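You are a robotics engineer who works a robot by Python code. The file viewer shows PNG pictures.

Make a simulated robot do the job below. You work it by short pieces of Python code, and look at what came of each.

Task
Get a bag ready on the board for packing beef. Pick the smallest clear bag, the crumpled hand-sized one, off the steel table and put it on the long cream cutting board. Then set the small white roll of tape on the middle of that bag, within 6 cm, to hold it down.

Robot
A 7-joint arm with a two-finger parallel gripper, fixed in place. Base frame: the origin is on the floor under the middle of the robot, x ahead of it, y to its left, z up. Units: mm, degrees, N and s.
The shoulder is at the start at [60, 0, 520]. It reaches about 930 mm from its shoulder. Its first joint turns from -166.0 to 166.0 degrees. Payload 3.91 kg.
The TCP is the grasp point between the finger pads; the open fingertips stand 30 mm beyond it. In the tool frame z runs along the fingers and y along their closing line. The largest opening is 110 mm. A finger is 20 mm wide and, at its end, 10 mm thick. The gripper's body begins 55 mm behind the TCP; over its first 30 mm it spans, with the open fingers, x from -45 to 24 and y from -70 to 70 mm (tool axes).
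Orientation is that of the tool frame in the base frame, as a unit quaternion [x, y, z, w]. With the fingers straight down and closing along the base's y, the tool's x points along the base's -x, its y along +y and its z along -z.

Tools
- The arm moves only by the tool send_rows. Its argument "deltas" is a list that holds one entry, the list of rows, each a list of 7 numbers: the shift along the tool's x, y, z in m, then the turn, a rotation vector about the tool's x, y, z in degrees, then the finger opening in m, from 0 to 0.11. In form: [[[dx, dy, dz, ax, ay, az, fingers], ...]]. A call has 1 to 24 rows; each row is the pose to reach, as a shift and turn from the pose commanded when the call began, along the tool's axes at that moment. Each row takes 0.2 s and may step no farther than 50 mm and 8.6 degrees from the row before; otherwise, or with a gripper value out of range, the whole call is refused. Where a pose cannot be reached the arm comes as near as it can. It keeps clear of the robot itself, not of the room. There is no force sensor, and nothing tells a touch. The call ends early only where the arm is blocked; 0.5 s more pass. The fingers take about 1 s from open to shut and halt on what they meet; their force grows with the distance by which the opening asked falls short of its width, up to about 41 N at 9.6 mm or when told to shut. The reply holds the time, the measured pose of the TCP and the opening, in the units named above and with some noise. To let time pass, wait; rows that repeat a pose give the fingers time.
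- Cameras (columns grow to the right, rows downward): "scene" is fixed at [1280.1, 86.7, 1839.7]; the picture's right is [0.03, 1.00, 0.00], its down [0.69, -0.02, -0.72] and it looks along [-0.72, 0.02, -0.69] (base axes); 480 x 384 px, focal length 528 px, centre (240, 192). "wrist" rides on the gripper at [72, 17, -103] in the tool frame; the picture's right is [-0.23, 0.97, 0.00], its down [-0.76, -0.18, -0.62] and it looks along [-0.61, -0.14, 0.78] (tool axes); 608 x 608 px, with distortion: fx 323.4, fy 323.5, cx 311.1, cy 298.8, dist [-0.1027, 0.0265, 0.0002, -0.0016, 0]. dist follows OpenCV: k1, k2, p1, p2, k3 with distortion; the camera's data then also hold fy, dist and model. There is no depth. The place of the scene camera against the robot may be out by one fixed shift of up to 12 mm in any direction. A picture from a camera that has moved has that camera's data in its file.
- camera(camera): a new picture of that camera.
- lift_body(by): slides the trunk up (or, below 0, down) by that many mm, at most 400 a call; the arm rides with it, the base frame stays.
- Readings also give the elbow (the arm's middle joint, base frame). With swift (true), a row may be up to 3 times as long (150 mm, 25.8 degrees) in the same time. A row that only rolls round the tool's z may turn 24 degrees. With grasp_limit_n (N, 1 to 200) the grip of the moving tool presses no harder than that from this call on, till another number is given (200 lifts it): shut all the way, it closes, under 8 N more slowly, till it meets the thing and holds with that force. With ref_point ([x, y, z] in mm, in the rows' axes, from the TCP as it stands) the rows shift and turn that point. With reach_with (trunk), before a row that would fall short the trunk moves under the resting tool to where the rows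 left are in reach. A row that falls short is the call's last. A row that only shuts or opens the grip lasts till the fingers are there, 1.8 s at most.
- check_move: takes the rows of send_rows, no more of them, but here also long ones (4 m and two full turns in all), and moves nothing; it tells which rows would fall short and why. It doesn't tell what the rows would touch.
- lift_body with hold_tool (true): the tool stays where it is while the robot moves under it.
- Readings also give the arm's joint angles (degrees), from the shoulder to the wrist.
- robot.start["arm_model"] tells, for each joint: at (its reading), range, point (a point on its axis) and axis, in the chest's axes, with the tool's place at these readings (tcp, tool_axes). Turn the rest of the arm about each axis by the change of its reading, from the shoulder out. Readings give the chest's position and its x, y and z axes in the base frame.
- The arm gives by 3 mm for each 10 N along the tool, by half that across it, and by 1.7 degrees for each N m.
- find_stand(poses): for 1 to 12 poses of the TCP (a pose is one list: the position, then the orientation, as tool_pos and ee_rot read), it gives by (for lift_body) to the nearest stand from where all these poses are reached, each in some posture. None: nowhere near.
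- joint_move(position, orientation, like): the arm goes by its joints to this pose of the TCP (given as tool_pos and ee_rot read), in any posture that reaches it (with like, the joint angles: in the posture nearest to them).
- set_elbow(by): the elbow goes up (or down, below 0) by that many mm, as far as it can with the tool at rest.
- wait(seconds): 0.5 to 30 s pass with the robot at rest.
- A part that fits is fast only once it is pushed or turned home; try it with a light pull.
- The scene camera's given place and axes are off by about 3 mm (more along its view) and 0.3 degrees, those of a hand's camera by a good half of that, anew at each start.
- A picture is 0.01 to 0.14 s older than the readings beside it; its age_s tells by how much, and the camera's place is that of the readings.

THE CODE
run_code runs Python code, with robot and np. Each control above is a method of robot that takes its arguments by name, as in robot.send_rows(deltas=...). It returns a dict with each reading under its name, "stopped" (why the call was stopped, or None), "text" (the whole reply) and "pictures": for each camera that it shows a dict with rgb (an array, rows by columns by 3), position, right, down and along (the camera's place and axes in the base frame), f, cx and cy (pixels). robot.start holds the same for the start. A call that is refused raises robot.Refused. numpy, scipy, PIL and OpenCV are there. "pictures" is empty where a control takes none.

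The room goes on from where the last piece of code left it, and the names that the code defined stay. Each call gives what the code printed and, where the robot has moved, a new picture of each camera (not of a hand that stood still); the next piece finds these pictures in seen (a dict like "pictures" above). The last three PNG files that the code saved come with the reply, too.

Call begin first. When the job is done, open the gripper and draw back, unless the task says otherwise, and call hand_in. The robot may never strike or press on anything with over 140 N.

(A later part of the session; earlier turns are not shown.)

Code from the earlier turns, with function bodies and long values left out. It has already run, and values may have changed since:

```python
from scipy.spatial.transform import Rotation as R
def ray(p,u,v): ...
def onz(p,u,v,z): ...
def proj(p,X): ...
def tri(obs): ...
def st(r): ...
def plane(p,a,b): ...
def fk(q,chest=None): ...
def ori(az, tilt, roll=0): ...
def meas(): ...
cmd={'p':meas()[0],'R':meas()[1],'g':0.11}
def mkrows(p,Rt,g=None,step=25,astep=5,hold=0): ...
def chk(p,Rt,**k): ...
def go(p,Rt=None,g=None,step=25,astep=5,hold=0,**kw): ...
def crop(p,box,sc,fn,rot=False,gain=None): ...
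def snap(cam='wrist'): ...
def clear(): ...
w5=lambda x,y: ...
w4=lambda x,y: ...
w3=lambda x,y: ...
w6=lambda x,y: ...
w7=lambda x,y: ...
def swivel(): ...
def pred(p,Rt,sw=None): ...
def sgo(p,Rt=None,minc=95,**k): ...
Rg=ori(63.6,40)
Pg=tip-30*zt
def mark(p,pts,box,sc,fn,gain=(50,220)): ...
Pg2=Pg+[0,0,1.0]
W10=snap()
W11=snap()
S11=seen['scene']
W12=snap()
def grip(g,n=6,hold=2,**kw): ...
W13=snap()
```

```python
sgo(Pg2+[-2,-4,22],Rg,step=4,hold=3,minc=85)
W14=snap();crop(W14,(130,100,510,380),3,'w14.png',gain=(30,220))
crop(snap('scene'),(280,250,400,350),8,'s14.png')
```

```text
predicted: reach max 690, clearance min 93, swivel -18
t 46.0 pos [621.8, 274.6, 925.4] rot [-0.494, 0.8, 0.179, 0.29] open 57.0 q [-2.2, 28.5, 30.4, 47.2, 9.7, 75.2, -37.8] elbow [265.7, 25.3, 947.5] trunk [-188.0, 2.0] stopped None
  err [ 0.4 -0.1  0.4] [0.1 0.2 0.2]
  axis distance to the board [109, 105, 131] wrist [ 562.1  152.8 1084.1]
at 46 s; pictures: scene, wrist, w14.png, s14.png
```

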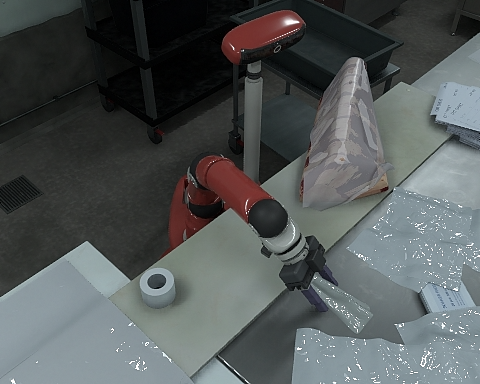

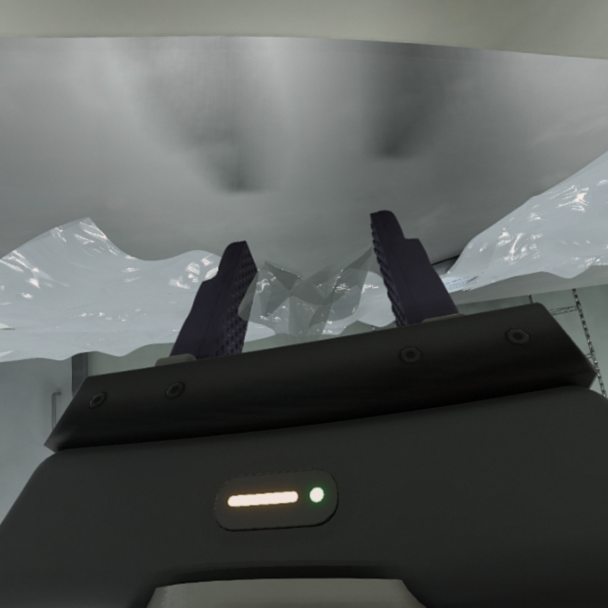

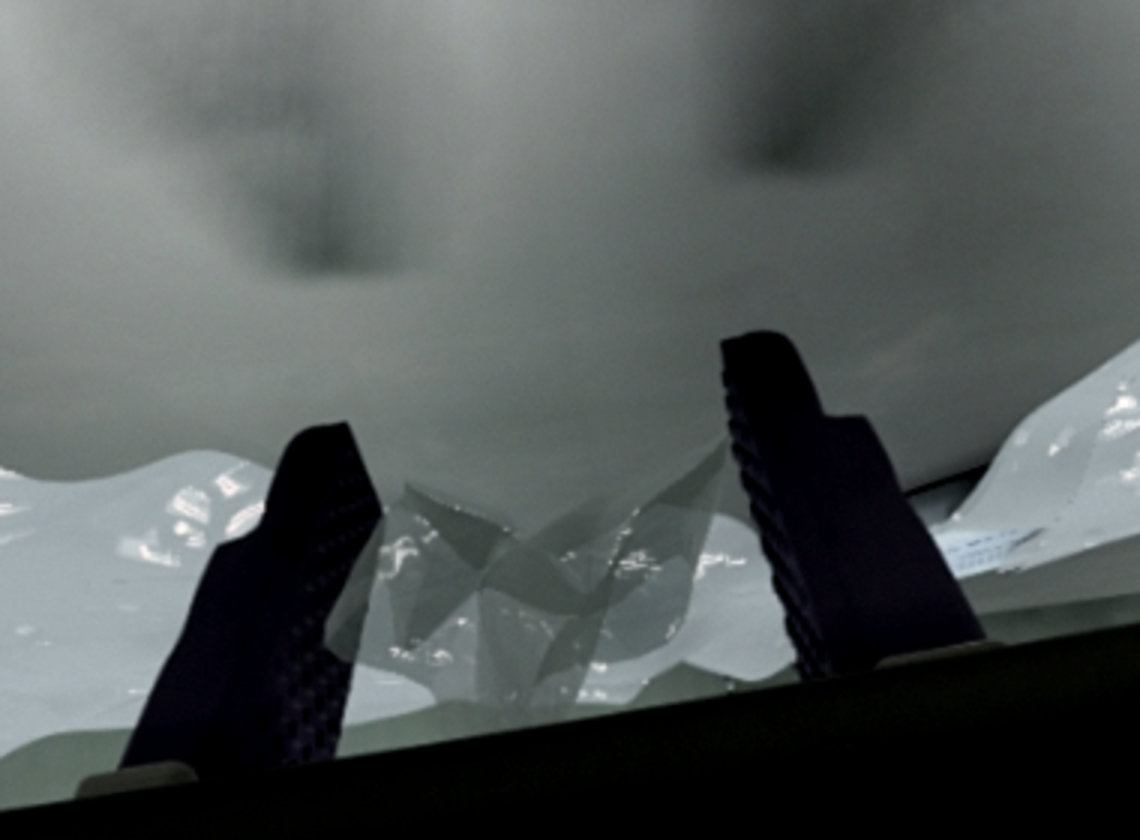

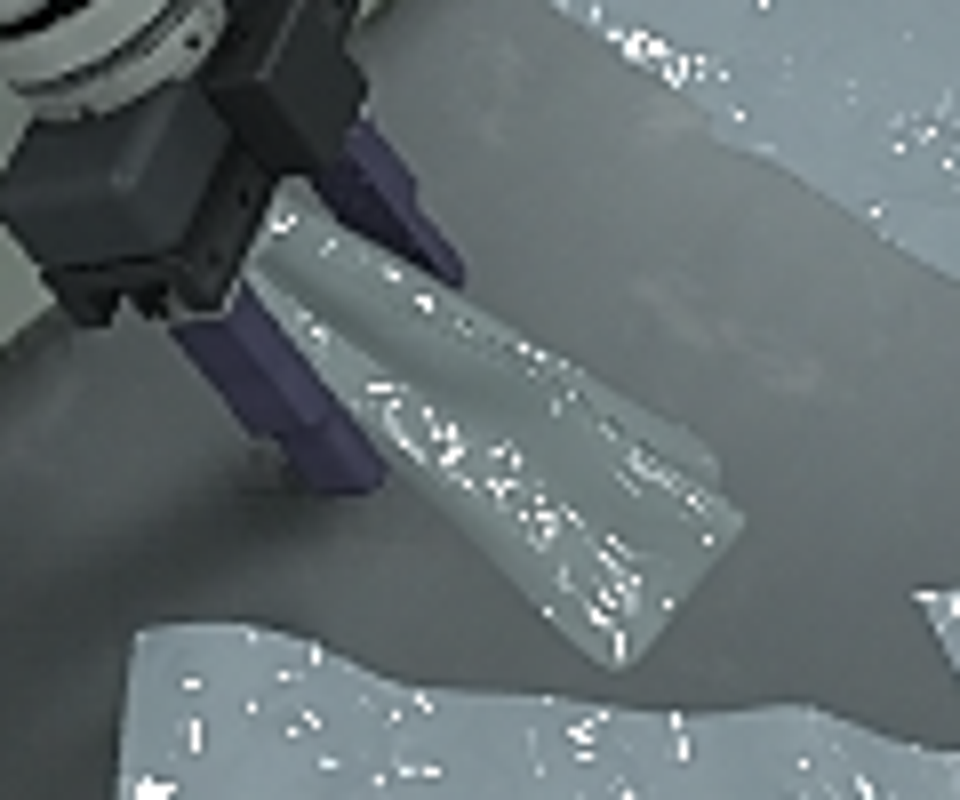

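```python
grip(0.038,n=4,grasp_limit_n=10)
W15=snap();crop(W15,(130,100,510,380),3,'w15.png',gain=(30,220))
crop(snap('scene'),(280,250,400,350),8,'s15.png')
```

```text
t 53.7 pos [620.0, 274.8, 924.6] rot [-0.494, 0.8, 0.179, 0.289] open 37.7 q [-2.4, 28.5, 30.4, 47.1, 9.6, 75.4, -37.6] elbow [265.2, 29.4, 947.0] trunk [-188.0, 2.0] stopped None
at 54 s; pictures: scene, wrist, w15.png, s15.png
```

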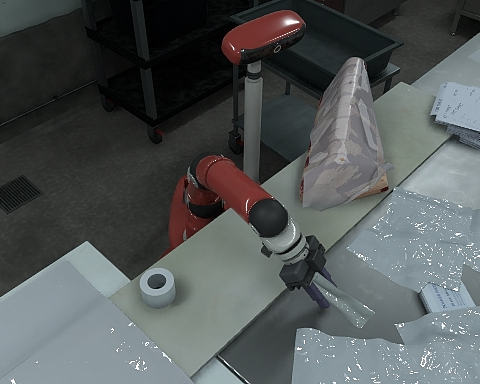

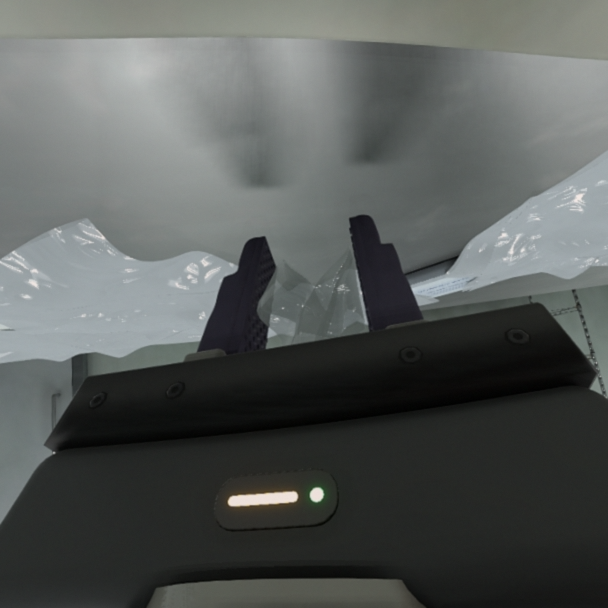

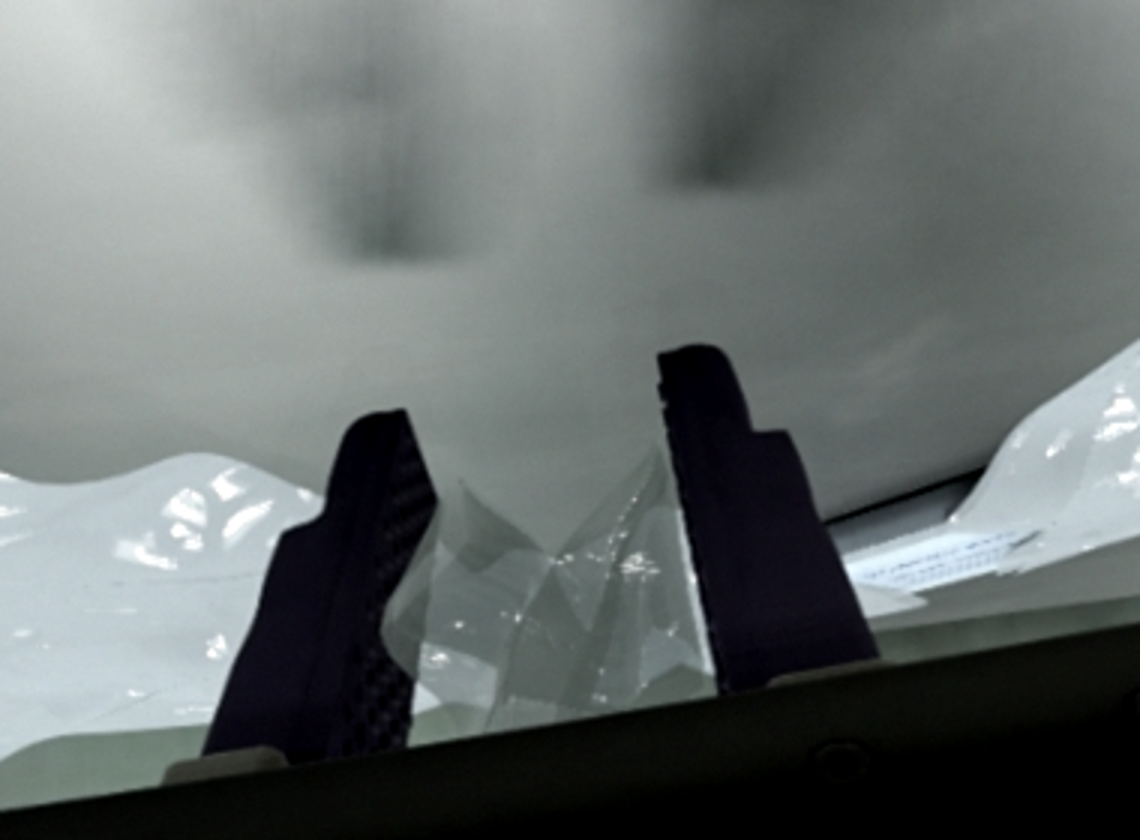

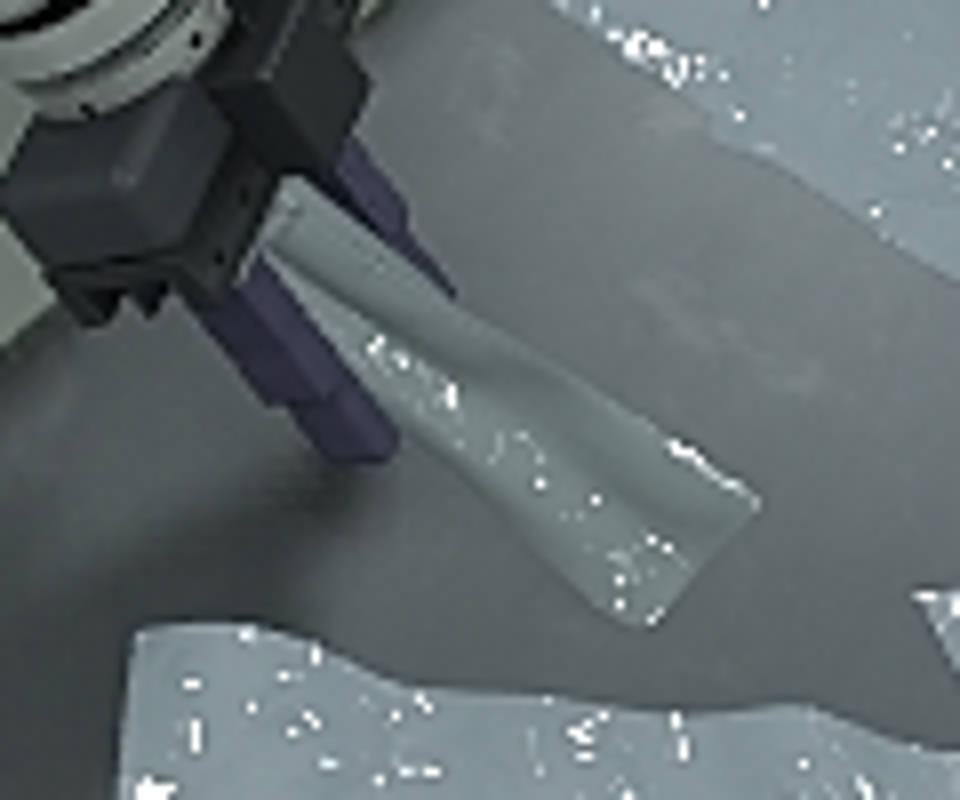

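```python
sgo([598,240,965],ori(60,40),step=7,hold=2,minc=90)
W16=snap();crop(W16,(130,100,510,380),3,'w16.png',gain=(30,220))
crop(snap('scene'),(260,220,400,350),7,'s16.png')
```

```text
predicted: reach max 690, clearance min 97, swivel -19
t 56.0 pos [597.7, 239.7, 966.9] rot [-0.471, 0.814, 0.17, 0.294] open 37.7 q [1.1, 23.8, 29.9, 46.8, 11.2, 79.4, -35.8] elbow [241.3, 16.4, 962.0] trunk [-188.0, 2.0] stopped None
  err [-0.3 -0.3  1.9] [-0.1  0.3 -0.1]
  axis distance to the board [137, 137, 159] wrist [ 531.5  121.5 1125.6]
at 56 s; pictures: scene, wrist, w16.png, s16.png
```

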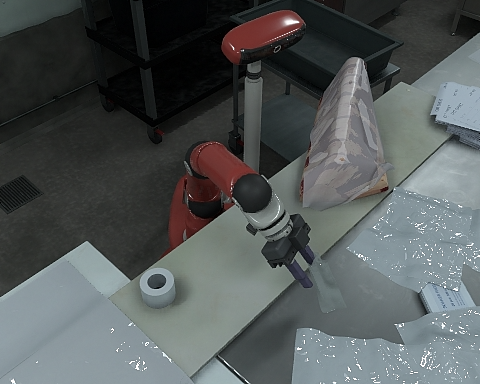

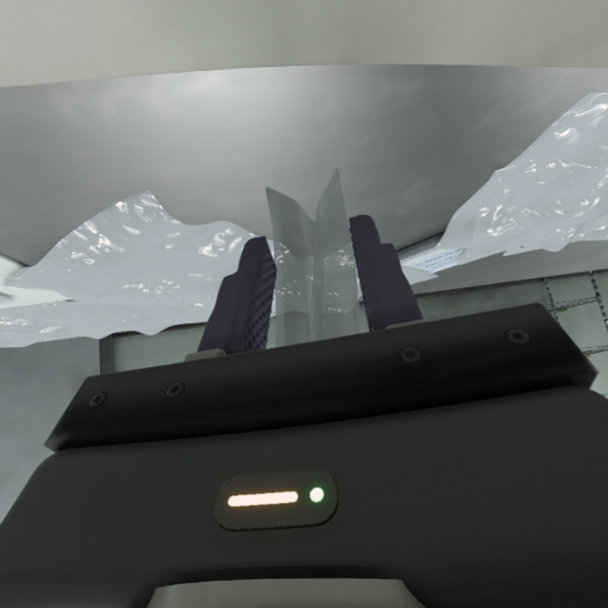

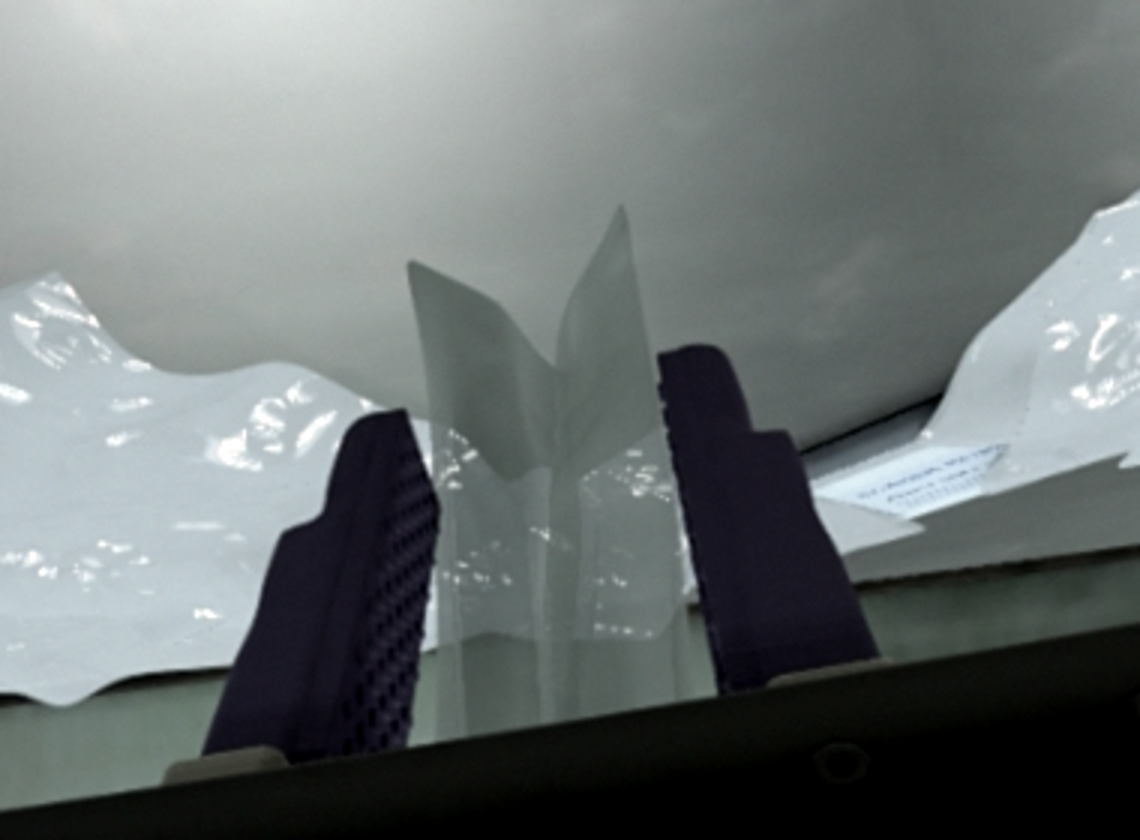

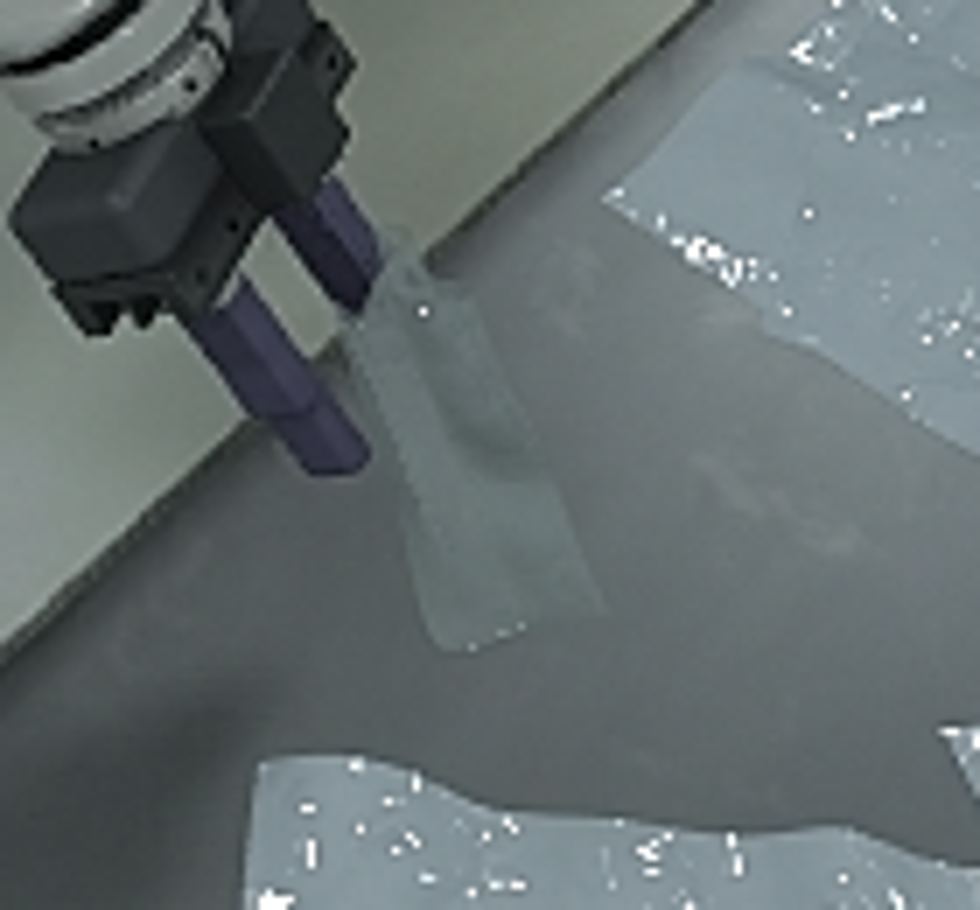

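```python
S16=seen['scene']
print(tri([(W16,266.5,187),(S16,322.9,312.9)]),tri([(W16,337.5,168.5),(S16,346.7,307.4)]))
sgo([590,228,990],ori(57,42),step=6,hold=2,minc=90)
W17=snap();crop(W17,(130,100,510,380),3,'w17.png',gain=(30,220))
S17=snap('scene');crop(S17,(260,220,400,350),7,'s17.png')
```

```text
(array([654.9, 279.5, 874.9]), [0.8090442195524438, 0.8090442195523689]) (array([628.8, 336.5, 851.2]), [1.6561514649732136, 1.6561514649732165])
  predicted: reach max 691, clearance min 127, swivel -17
t 57.5 pos [588.7, 226.0, 990.5] rot [-0.446, 0.82, 0.17, 0.316] open 37.7 q [2.6, 21.4, 29.6, 46.8, 12.6, 78.8, -33.7] elbow [230.0, 9.7, 971.2] trunk [-188.0, 2.0] stopped None
  err [-1.3 -2.   0.5] [ 0.1 -0.1 -0.1]
  axis distance to the board [151, 152, 173] wrist [ 514.   108.8 1144.5]
at 58 s; pictures: scene, wrist, w17.png, s17.png
```

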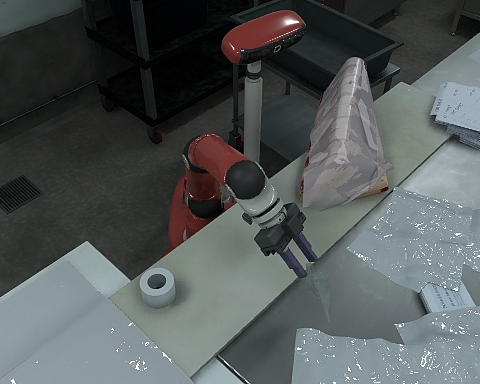

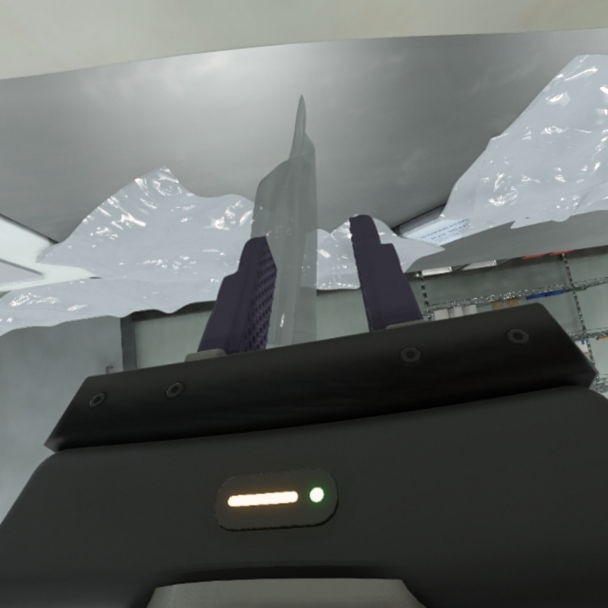

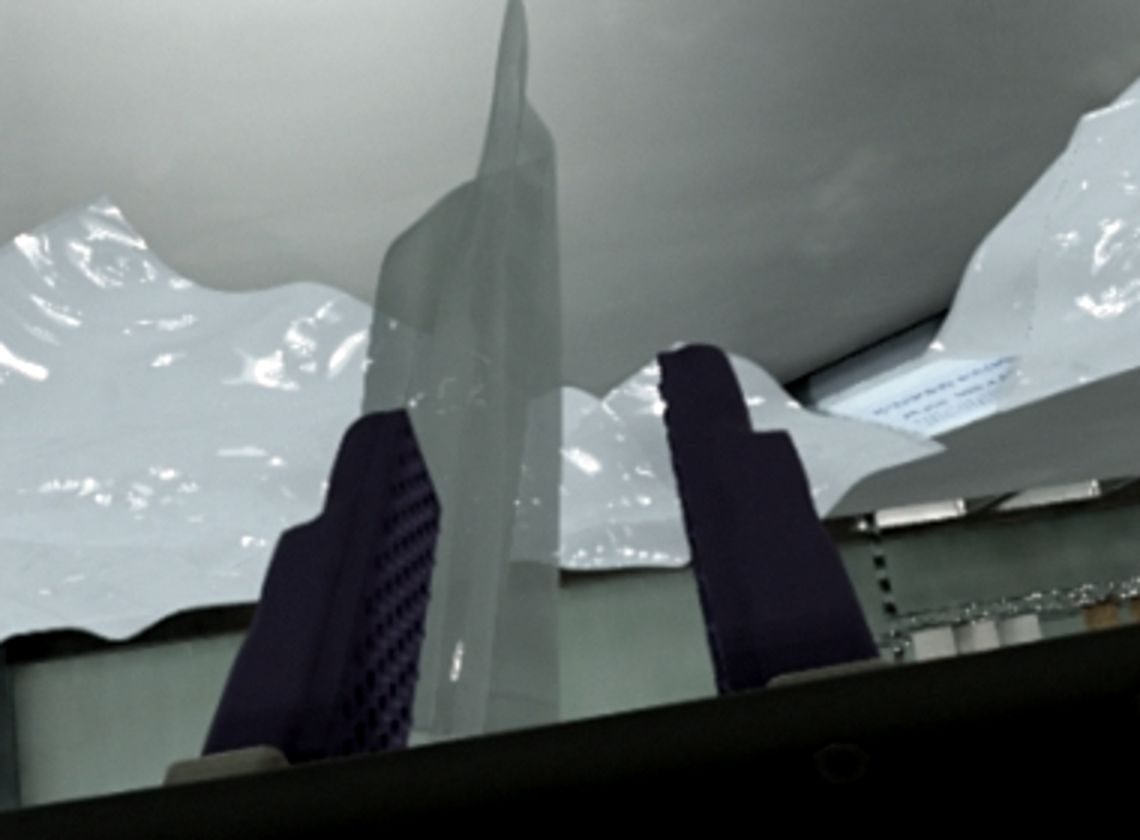

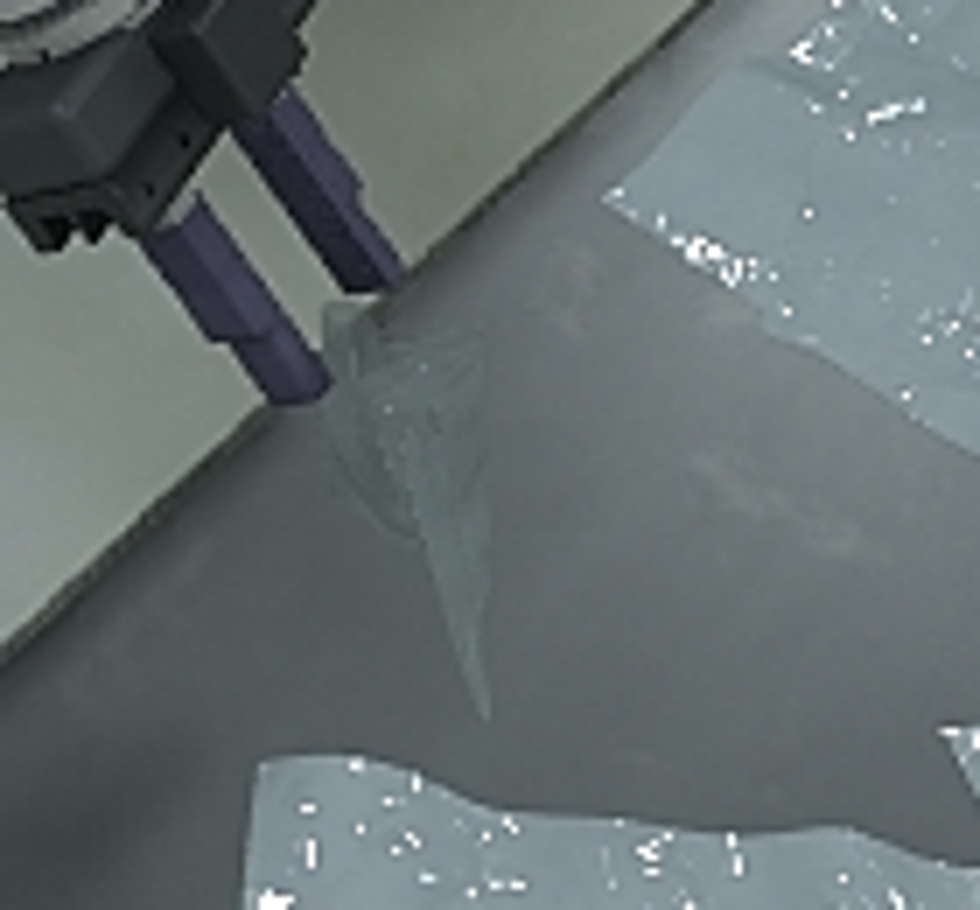

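```python
st(robot.wait(seconds=1.0))
W18=snap();crop(W18,(130,60,510,380),3,'w18.png',gain=(30,220))
S18=snap('scene');crop(S18,(260,220,400,350),7,'s18.png',gain=(40,180))
```

```text
t 58.5 pos [588.8, 226.1, 990.3] rot [-0.446, 0.82, 0.17, 0.316] open 37.7 q [2.6, 21.4, 29.6, 46.9, 12.6, 78.8, -33.8] elbow [230.0, 9.7, 971.2] trunk [-188.0, 2.0] stopped None
at 59 s; pictures: scene, wrist, w18.png, s18.png
```

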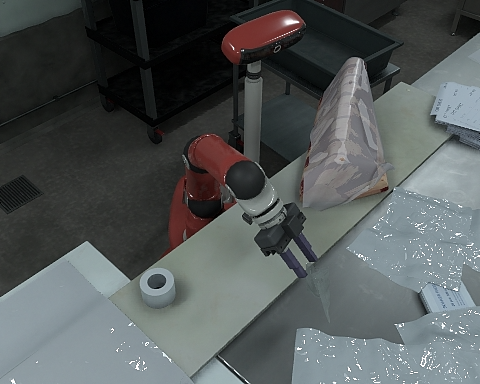

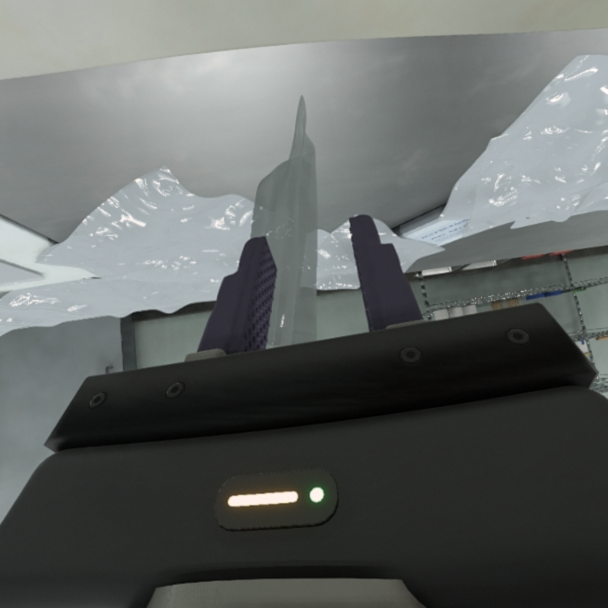

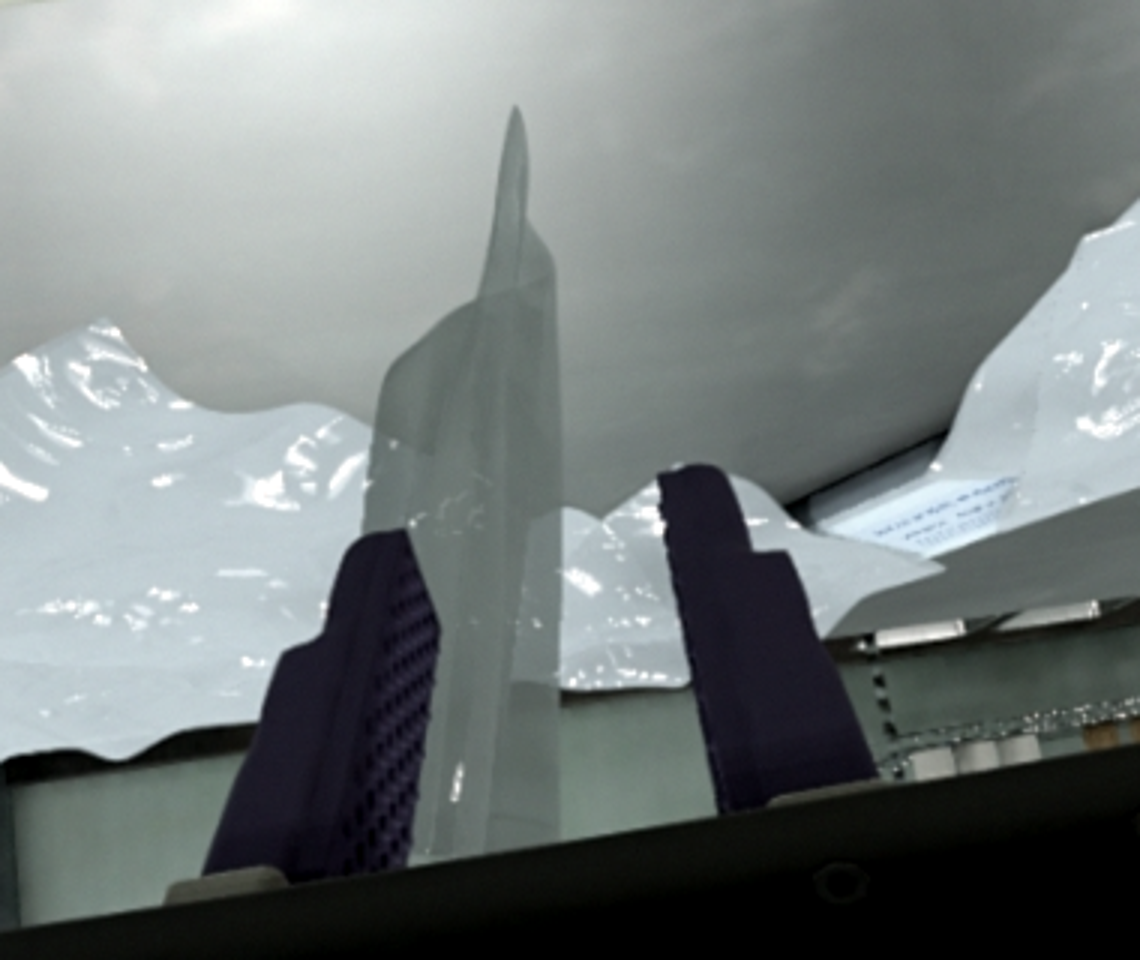

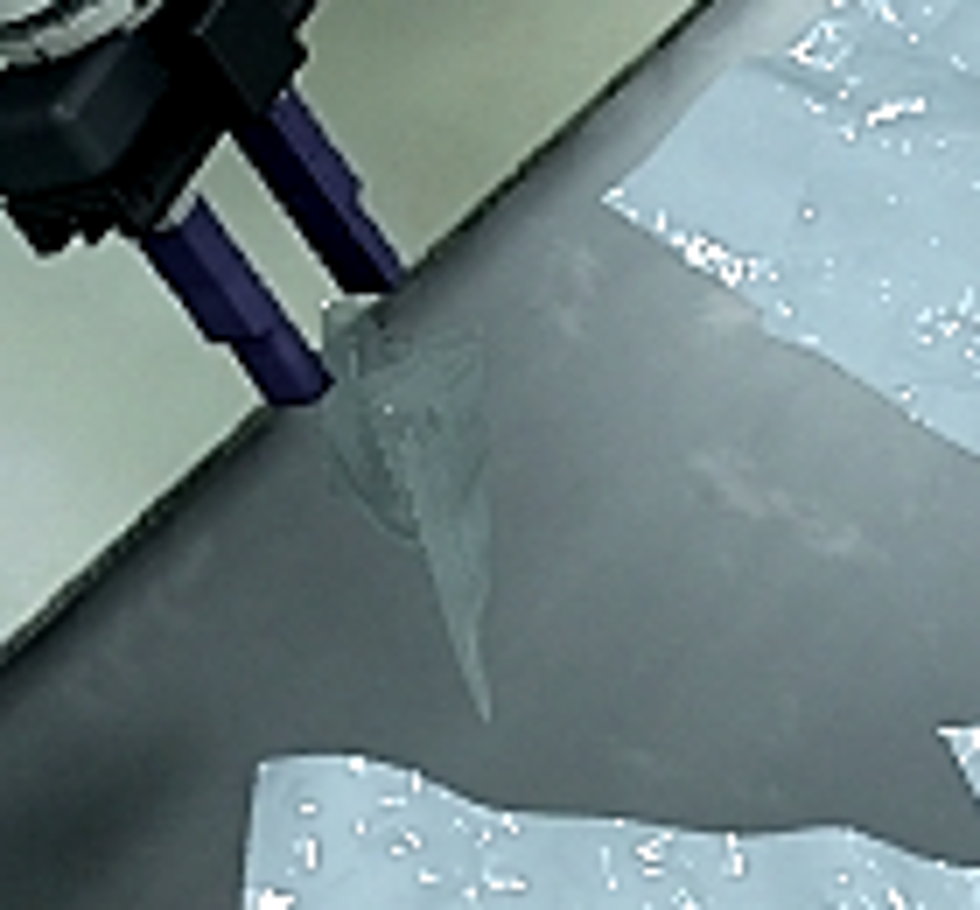

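```python
pm,Rm=meas()
def totool(X): return Rm.inv().apply(np.array(X)-pm)
a=onz(W18,301.5,95,872);print('near bottom',a,proj(S18,a),totool(a))
b=onz(S18,329.6,323,872);print('far bottom',b,proj(W18,b),totool(b))
for uv in [(314,147),(258,183),(306,135)]:
    c=onz(W18,*uv,873);print(uv,c,proj(S18,c))
for nm,uv in {'top a':(306.7,263.2),'top b':(328.5,267.5),'top c':(315,279)}.items():
    for z in (985,1000,1015):
        c=onz(S18,*uv,z);print(nm,z,c,proj(W18,c),totool(c))
for y in(-19,19):
  for x in(-10,10):
    X=pm+Rm.apply([x,y,30]);print('tip',x,y,X,proj(S18,X),proj(W18,X))
crop(S18,(290,245,350,330),12,'s18b.png',gain=(60,150))
```

```text
near bottom [602.8 258.6 872. ] [[310.3 293.3]] [ 53.3   6.3 111.2]
far bottom [678.5 290.1 872. ] [[261.4 173.4]] [  3.2 -40.1 156.6]
(314, 147) [630.4 299.3 873. ] [[330.6 303.2]]
(258, 183) [689.9 295.4 873. ] [[333.  327.4]]
(306, 135) [624.8 285.1 873. ] [[323.8 301.2]]
top a 985 [607.9 240.1 985. ] [[301.1 284.6]] [-12.9  -8.4  18.8]
top a 1000 [ 619.7  237.4 1000. ] [[284.  321.6]] [-26.  -19.8  10.5]
top a 1015 [ 631.5  234.7 1015. ] [[267.7 356.8]] [-39.1 -31.2   2.1]
top b 985 [620.  283.1 985. ] [[337.7 294.5]] [-44.6   4.9  47.3]
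top b 1000 [ 631.6  279.7 1000. ] [[323.  323.6]] [-57.1  -6.8  38.5]
top b 1015 [ 643.2  276.2 1015. ] [[308.6 351.9]] [-69.7 -18.4  29.7]
top c 985 [648. 252. 985.] [[265.9 304. ]] [-36.4 -35.5  40.2]
top c 1000 [ 659.1  249.1 1000. ] [[253.1 333.4]] [-49.1 -46.4  31.5]
top c 1015 [ 670.2  246.2 1015. ] [[240.9 361.8]] [-61.8 -57.4  22.8]
tip -10 -19 [619.8 238.8 974.8] [[306.3 270.9]] [[279.  270.4]]
tip 10 -19 [611.7 226.3 961.4] [[299.3 271.9]] [[266.4 234.4]]
tip -10 19 [587.9 259.5 974.7] [[314.4 258.5]] [[356.5 255.2]]
tip 10 19 [579.8 247.  961.3] [[307.4 259.7]] [[349.8 216.6]]
at 59 s; pictures: s18b.png
```

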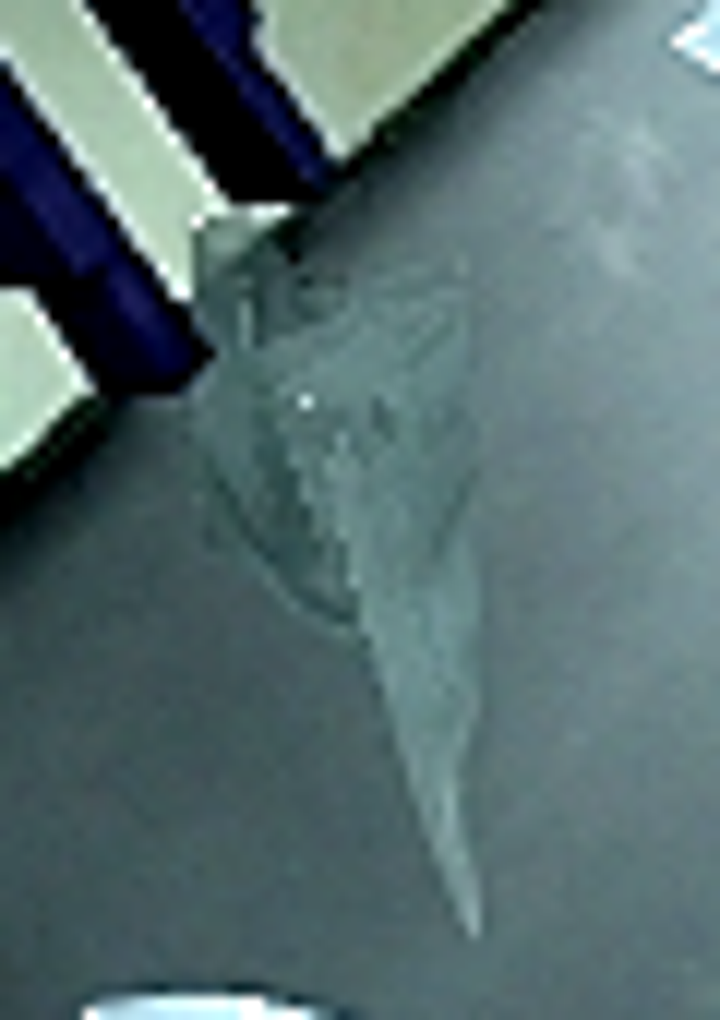

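```python
Rc=cmd['R'];fw=np.array([np.cos(np.radians(57)),np.sin(np.radians(57)),0]);lf=np.array([-fw[1],fw[0],0]);up=np.array([0,0,1.])
way=[-4*lf-1*fw,-6*lf+2*fw,-6*lf+12*fw-5*up,-6*lf+20*fw-10*up]
print(pred(cmd['p']+way[-1],Rc))
rows=[list(map(float,Rc.inv().apply(w)/1000))+[0,0,0,0.060] for w in way];rows+=[rows[-1]]*2
st(robot.send_rows(deltas=[rows]));cmd['p']=cmd['p']+way[-1];cmd['g']=0.060;clear()
W19=snap();crop(W19,(130,60,510,380),3,'w19.png',gain=(30,220))
S19=snap('scene');crop(S19,(260,220,400,350),7,'s19.png',gain=(40,180))
```

```text
(np.float64(696.2402782960467), 121.76431076934266)
t 59.9 pos [605.5, 241.2, 978.7] rot [-0.446, 0.82, 0.17, 0.316] open 59.8 q [-0.4, 24.5, 29.0, 43.9, 10.4, 78.2, -32.6] elbow [245.6, 19.6, 960.3] trunk [-188.0, 2.0] stopped None
  axis distance to the board [132, 132, 159] wrist [ 529.8  123.5 1134.1]
at 60 s; pictures: scene, wrist, w19.png, s19.png
```

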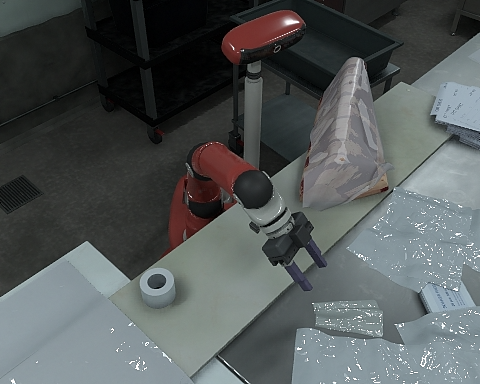

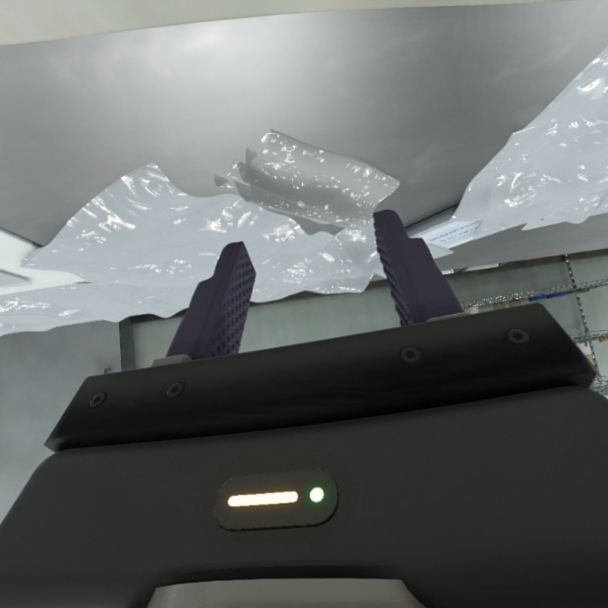

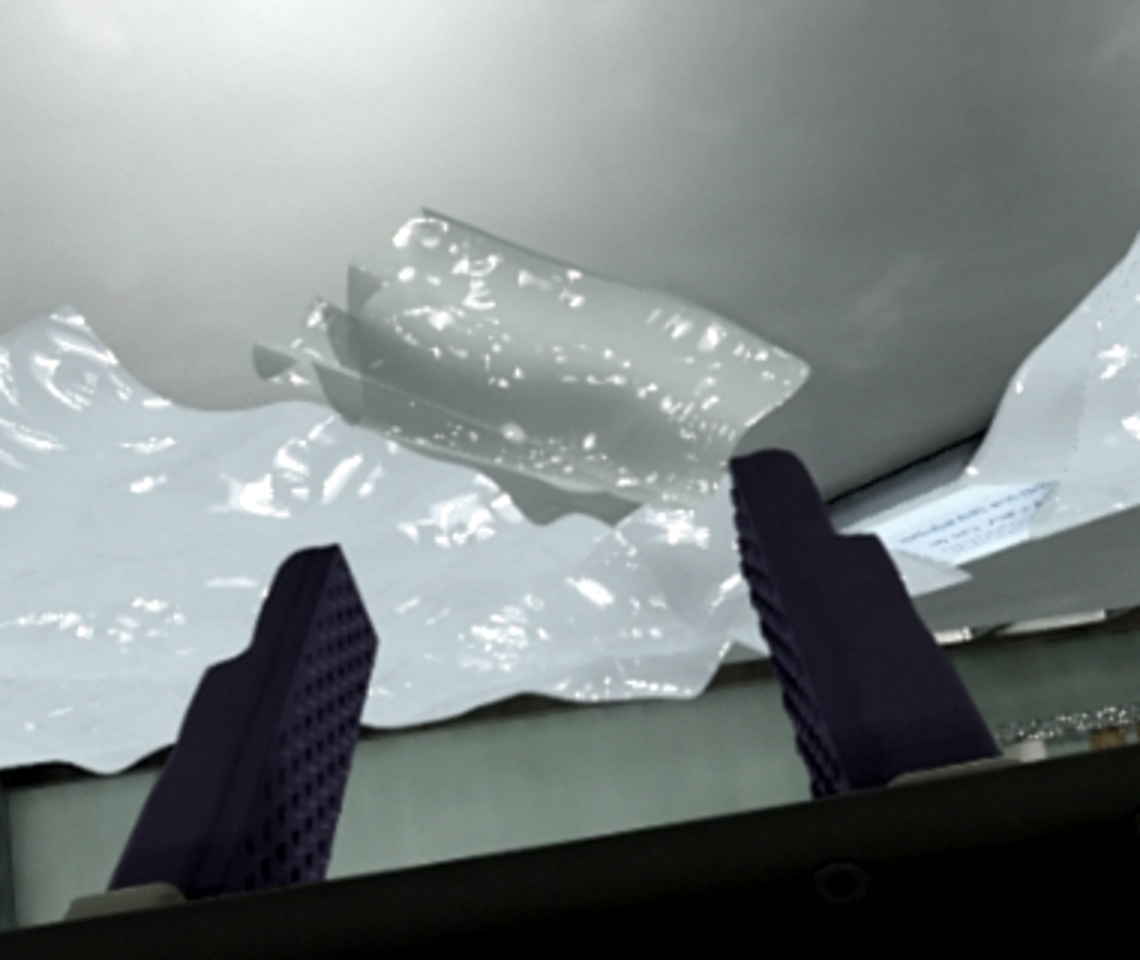

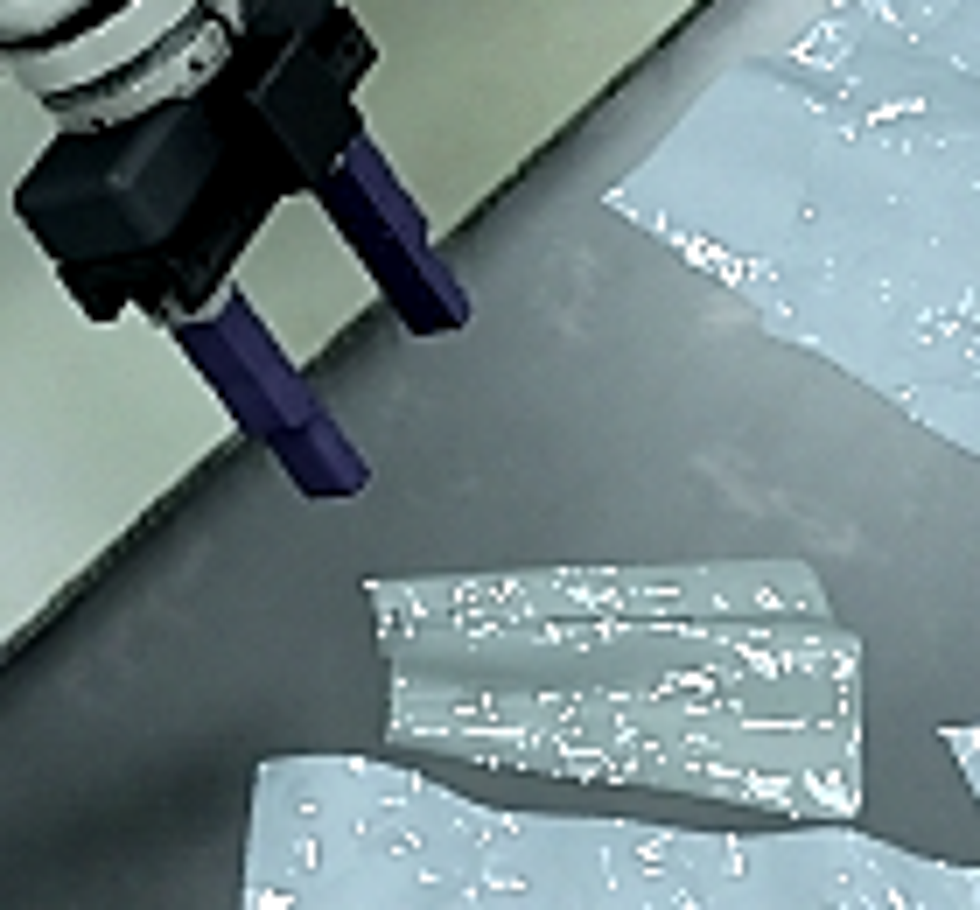

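```python
w19=lambda x,y:(W19,130+x/3-.5,60+y/3-.5)
s19=lambda x,y:(S19,260+x/7-.7,220+y/7-1.8)
for k,v in {'m1':[w19(422,208),s19(365,582)],'f1':[w19(810,370),s19(808,560)],'m2':[w19(253,345),s19(388,742)],'ridge m':[w19(355,420),s19(395,690)],'ridge f':[w19(720,490),s19(858,640)]}.items():
    print(k,tri(v))
for nm,xy in {'f2':(858,815),'m2':(388,742),'bigA':(340,757),'bigB':(480,805),'bigC':(700,830)}.items(): print(nm,onz(*s19(*xy),878))
sgo([610,255,1005],ori(45,48,-30),g=0.09,astep=6,hold=0)
sgo([625,275,1005],ori(35,50,-90),astep=8,hold=2)
W20=snap()
```

```text
m1 (array([631.3, 256.7, 883.3]), [0.19420408276002513, 0.19420408275998685])
f1 (array([622.3, 396.1, 875.4]), [0.9019506240290296, 0.9019506240290946])
m2 (array([687.1, 256.2, 882.1]), [0.4542689546291953, 0.4542689546291148])
ridge m (array([675.9, 264.3, 900.2]), [7.273661494208116, 7.273661494208026])
ridge f (array([662.4, 400.3, 894.7]), [1.0182223485606674, 1.0182223485608257])
f2 [712.2 392.  878. ]
m2 [684.4 257.4 878. ]
bigA [689.1 242.5 878. ]
bigB [706.1 281.7 878. ]
bigC [715.9 344.7 878. ]
  predicted: reach max 696, clearance min 123, swivel -17
t 61.3 pos [608.4, 253.2, 1005.8] rot [-0.556, 0.725, 0.052, 0.403] open 90.2 q [-1.3, 20.7, 30.0, 47.8, 4.6, 68.1, -49.6] elbow [223.1, 25.5, 972.4] trunk [-188.0, 2.0] stopped None
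  err [-1.6 -1.8  0.8] [ 0.1  0.1 -0. ]
  axis distance to the board [148, 150, 173] wrist [ 500.4  143.1 1145.1]
  predicted: reach max 692, clearance min 128, swivel -15
t 63.2 pos [624.3, 272.9, 1004.9] rot [0.805, -0.417, 0.195, -0.375] open 90.2 q [-4.1, 22.1, 33.9, 47.8, -9.4, 63.0, -94.4] elbow [227.7, 31.7, 969.6] trunk [-188.0, 2.0] stopped None
  err [-0.7 -2.1 -0.1] [-0.  -0.1 -0.2]
  axis distance to the board [137, 139, 165] wrist [ 495.2  180.3 1137.8]
at 63 s; pictures: scene, wrist
```

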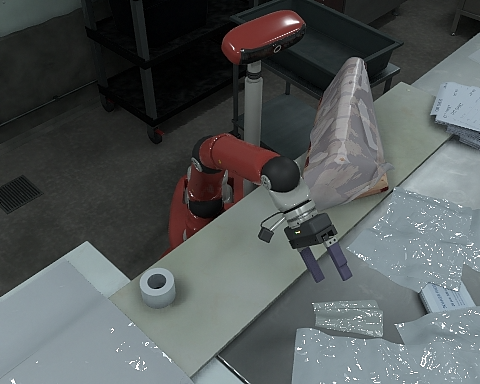

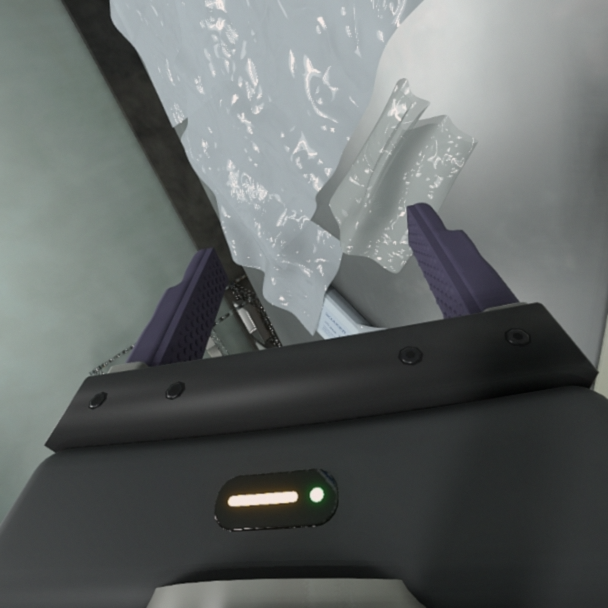

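```python
crop(W20,(300,60,510,290),5,'w20.png',gain=(60,220))
for az in (65,70,75,80,88):
  for tl in (40,45,50):
    for side in (0,8,15):
        Rr=ori(az,tl)
        f_=np.array([np.cos(np.radians(az)),np.sin(np.radians(az)),0])
        Rr=R.from_rotvec(-f_*np.radians(side))*Rr
        z_=Rr.apply([0,0,1]);P_=np.array([660,315,882])-30*z_
        if side==0 and az==65 and tl==40: print(z_)
        print(az,tl,side,z_.round(2).tolist(),np.round(pred(P_,Rr,-15)),'cam z',round((P_+Rr.apply([72,17,-103]))[2]))
```

```text
[ 0.3  0.6 -0.8]
65 40 0 [0.27, 0.58, -0.77] [707.  47.] cam z 938
65 40 8 [0.37, 0.54, -0.76] [692.  74.] cam z 935
65 40 15 [0.45, 0.5, -0.74] [678.  89.] cam z 931
65 45 0 [0.3, 0.64, -0.71] [691.  70.] cam z 925
65 45 8 [0.39, 0.6, -0.7] [676.  87.] cam z 922
65 45 15 [0.46, 0.56, -0.68] [663.  97.] cam z 919
65 50 0 [0.32, 0.69, -0.64] [674.  83.] cam z 912
65 50 8 [0.4, 0.66, -0.64] [661.  94.] cam z 910
65 50 15 [0.47, 0.62, -0.62] [648. 101.] cam z 907
70 40 0 [0.22, 0.6, -0.77] [715.  26.] cam z 938
70 40 8 [0.32, 0.57, -0.76] [699.  63.] cam z 935
70 40 15 [0.41, 0.54, -0.74] [683.  84.] cam z 931
70 45 0 [0.24, 0.66, -0.71] [700.  56.] cam z 925
70 45 8 [0.33, 0.63, -0.7] [684.  78.] cam z 922
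70 45 15 [0.41, 0.6, -0.68] [669.  92.] cam z 919
70 50 0 [0.26, 0.72, -0.64] [684.  72.] cam z 912
70 50 8 [0.35, 0.69, -0.64] [670.  86.] cam z 910
70 50 15 [0.42, 0.66, -0.62] [656.  96.] cam z 907
75 40 0 [0.17, 0.62, -0.77] [724.   0.] cam z 938
75 40 8 [0.27, 0.59, -0.76] [706.  49.] cam z 935
75 40 15 [0.36, 0.57, -0.74] [689.  76.] cam z 931
75 45 0 [0.18, 0.68, -0.71] [710.  36.] cam z 925
75 45 8 [0.28, 0.66, -0.7] [693.  67.] cam z 922
75 45 15 [0.36, 0.64, -0.68] [677.  85.] cam z 919
75 50 0 [0.2, 0.74, -0.64] [695.  57.] cam z 912
75 50 8 [0.28, 0.72, -0.64] [680.  77.] cam z 910
75 50 15 [0.36, 0.7, -0.62] [665.  89.] cam z 907
80 40 0 [0.11, 0.63, -0.77] [733.   0.] cam z 938
80 40 8 [0.22, 0.61, -0.76] [714.  29.] cam z 935
80 40 15 [0.31, 0.6, -0.74] [696.  65.] cam z 931
80 45 0 [0.12, 0.7, -0.71] [720.   4.] cam z 925
80 45 8 [0.22, 0.68, -0.7] [702.  51.] cam z 922
80 45 15 [0.3, 0.66, -0.68] [685.  75.] cam z 919
80 50 0 [0.13, 0.75, -0.64] [707.  36.] cam z 912
80 50 8 [0.22, 0.74, -0.64] [690.  63.] cam z 910
80 50 15 [0.3, 0.73, -0.62] [675.  80.] cam z 907
88 40 0 [0.02, 0.64, -0.77] [749.   0.] cam z 938
88 40 8 [0.13, 0.64, -0.76] [729.   0.] cam z 935
88 40 15 [0.22, 0.64, -0.74] [710.  39.] cam z 931
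88 45 0 [0.02, 0.71, -0.71] [738.   0.] cam z 925
88 45 8 [0.12, 0.7, -0.7] [719.   8.] cam z 922
88 45 15 [0.21, 0.7, -0.68] [701.  52.] cam z 919
88 50 0 [0.03, 0.77, -0.64] [726.   0.] cam z 912
88 50 8 [0.12, 0.76, -0.64] [709.  31.] cam z 910
88 50 15 [0.19, 0.76, -0.62] [692.  58.] cam z 907
at 63 s; pictures: w20.png
```

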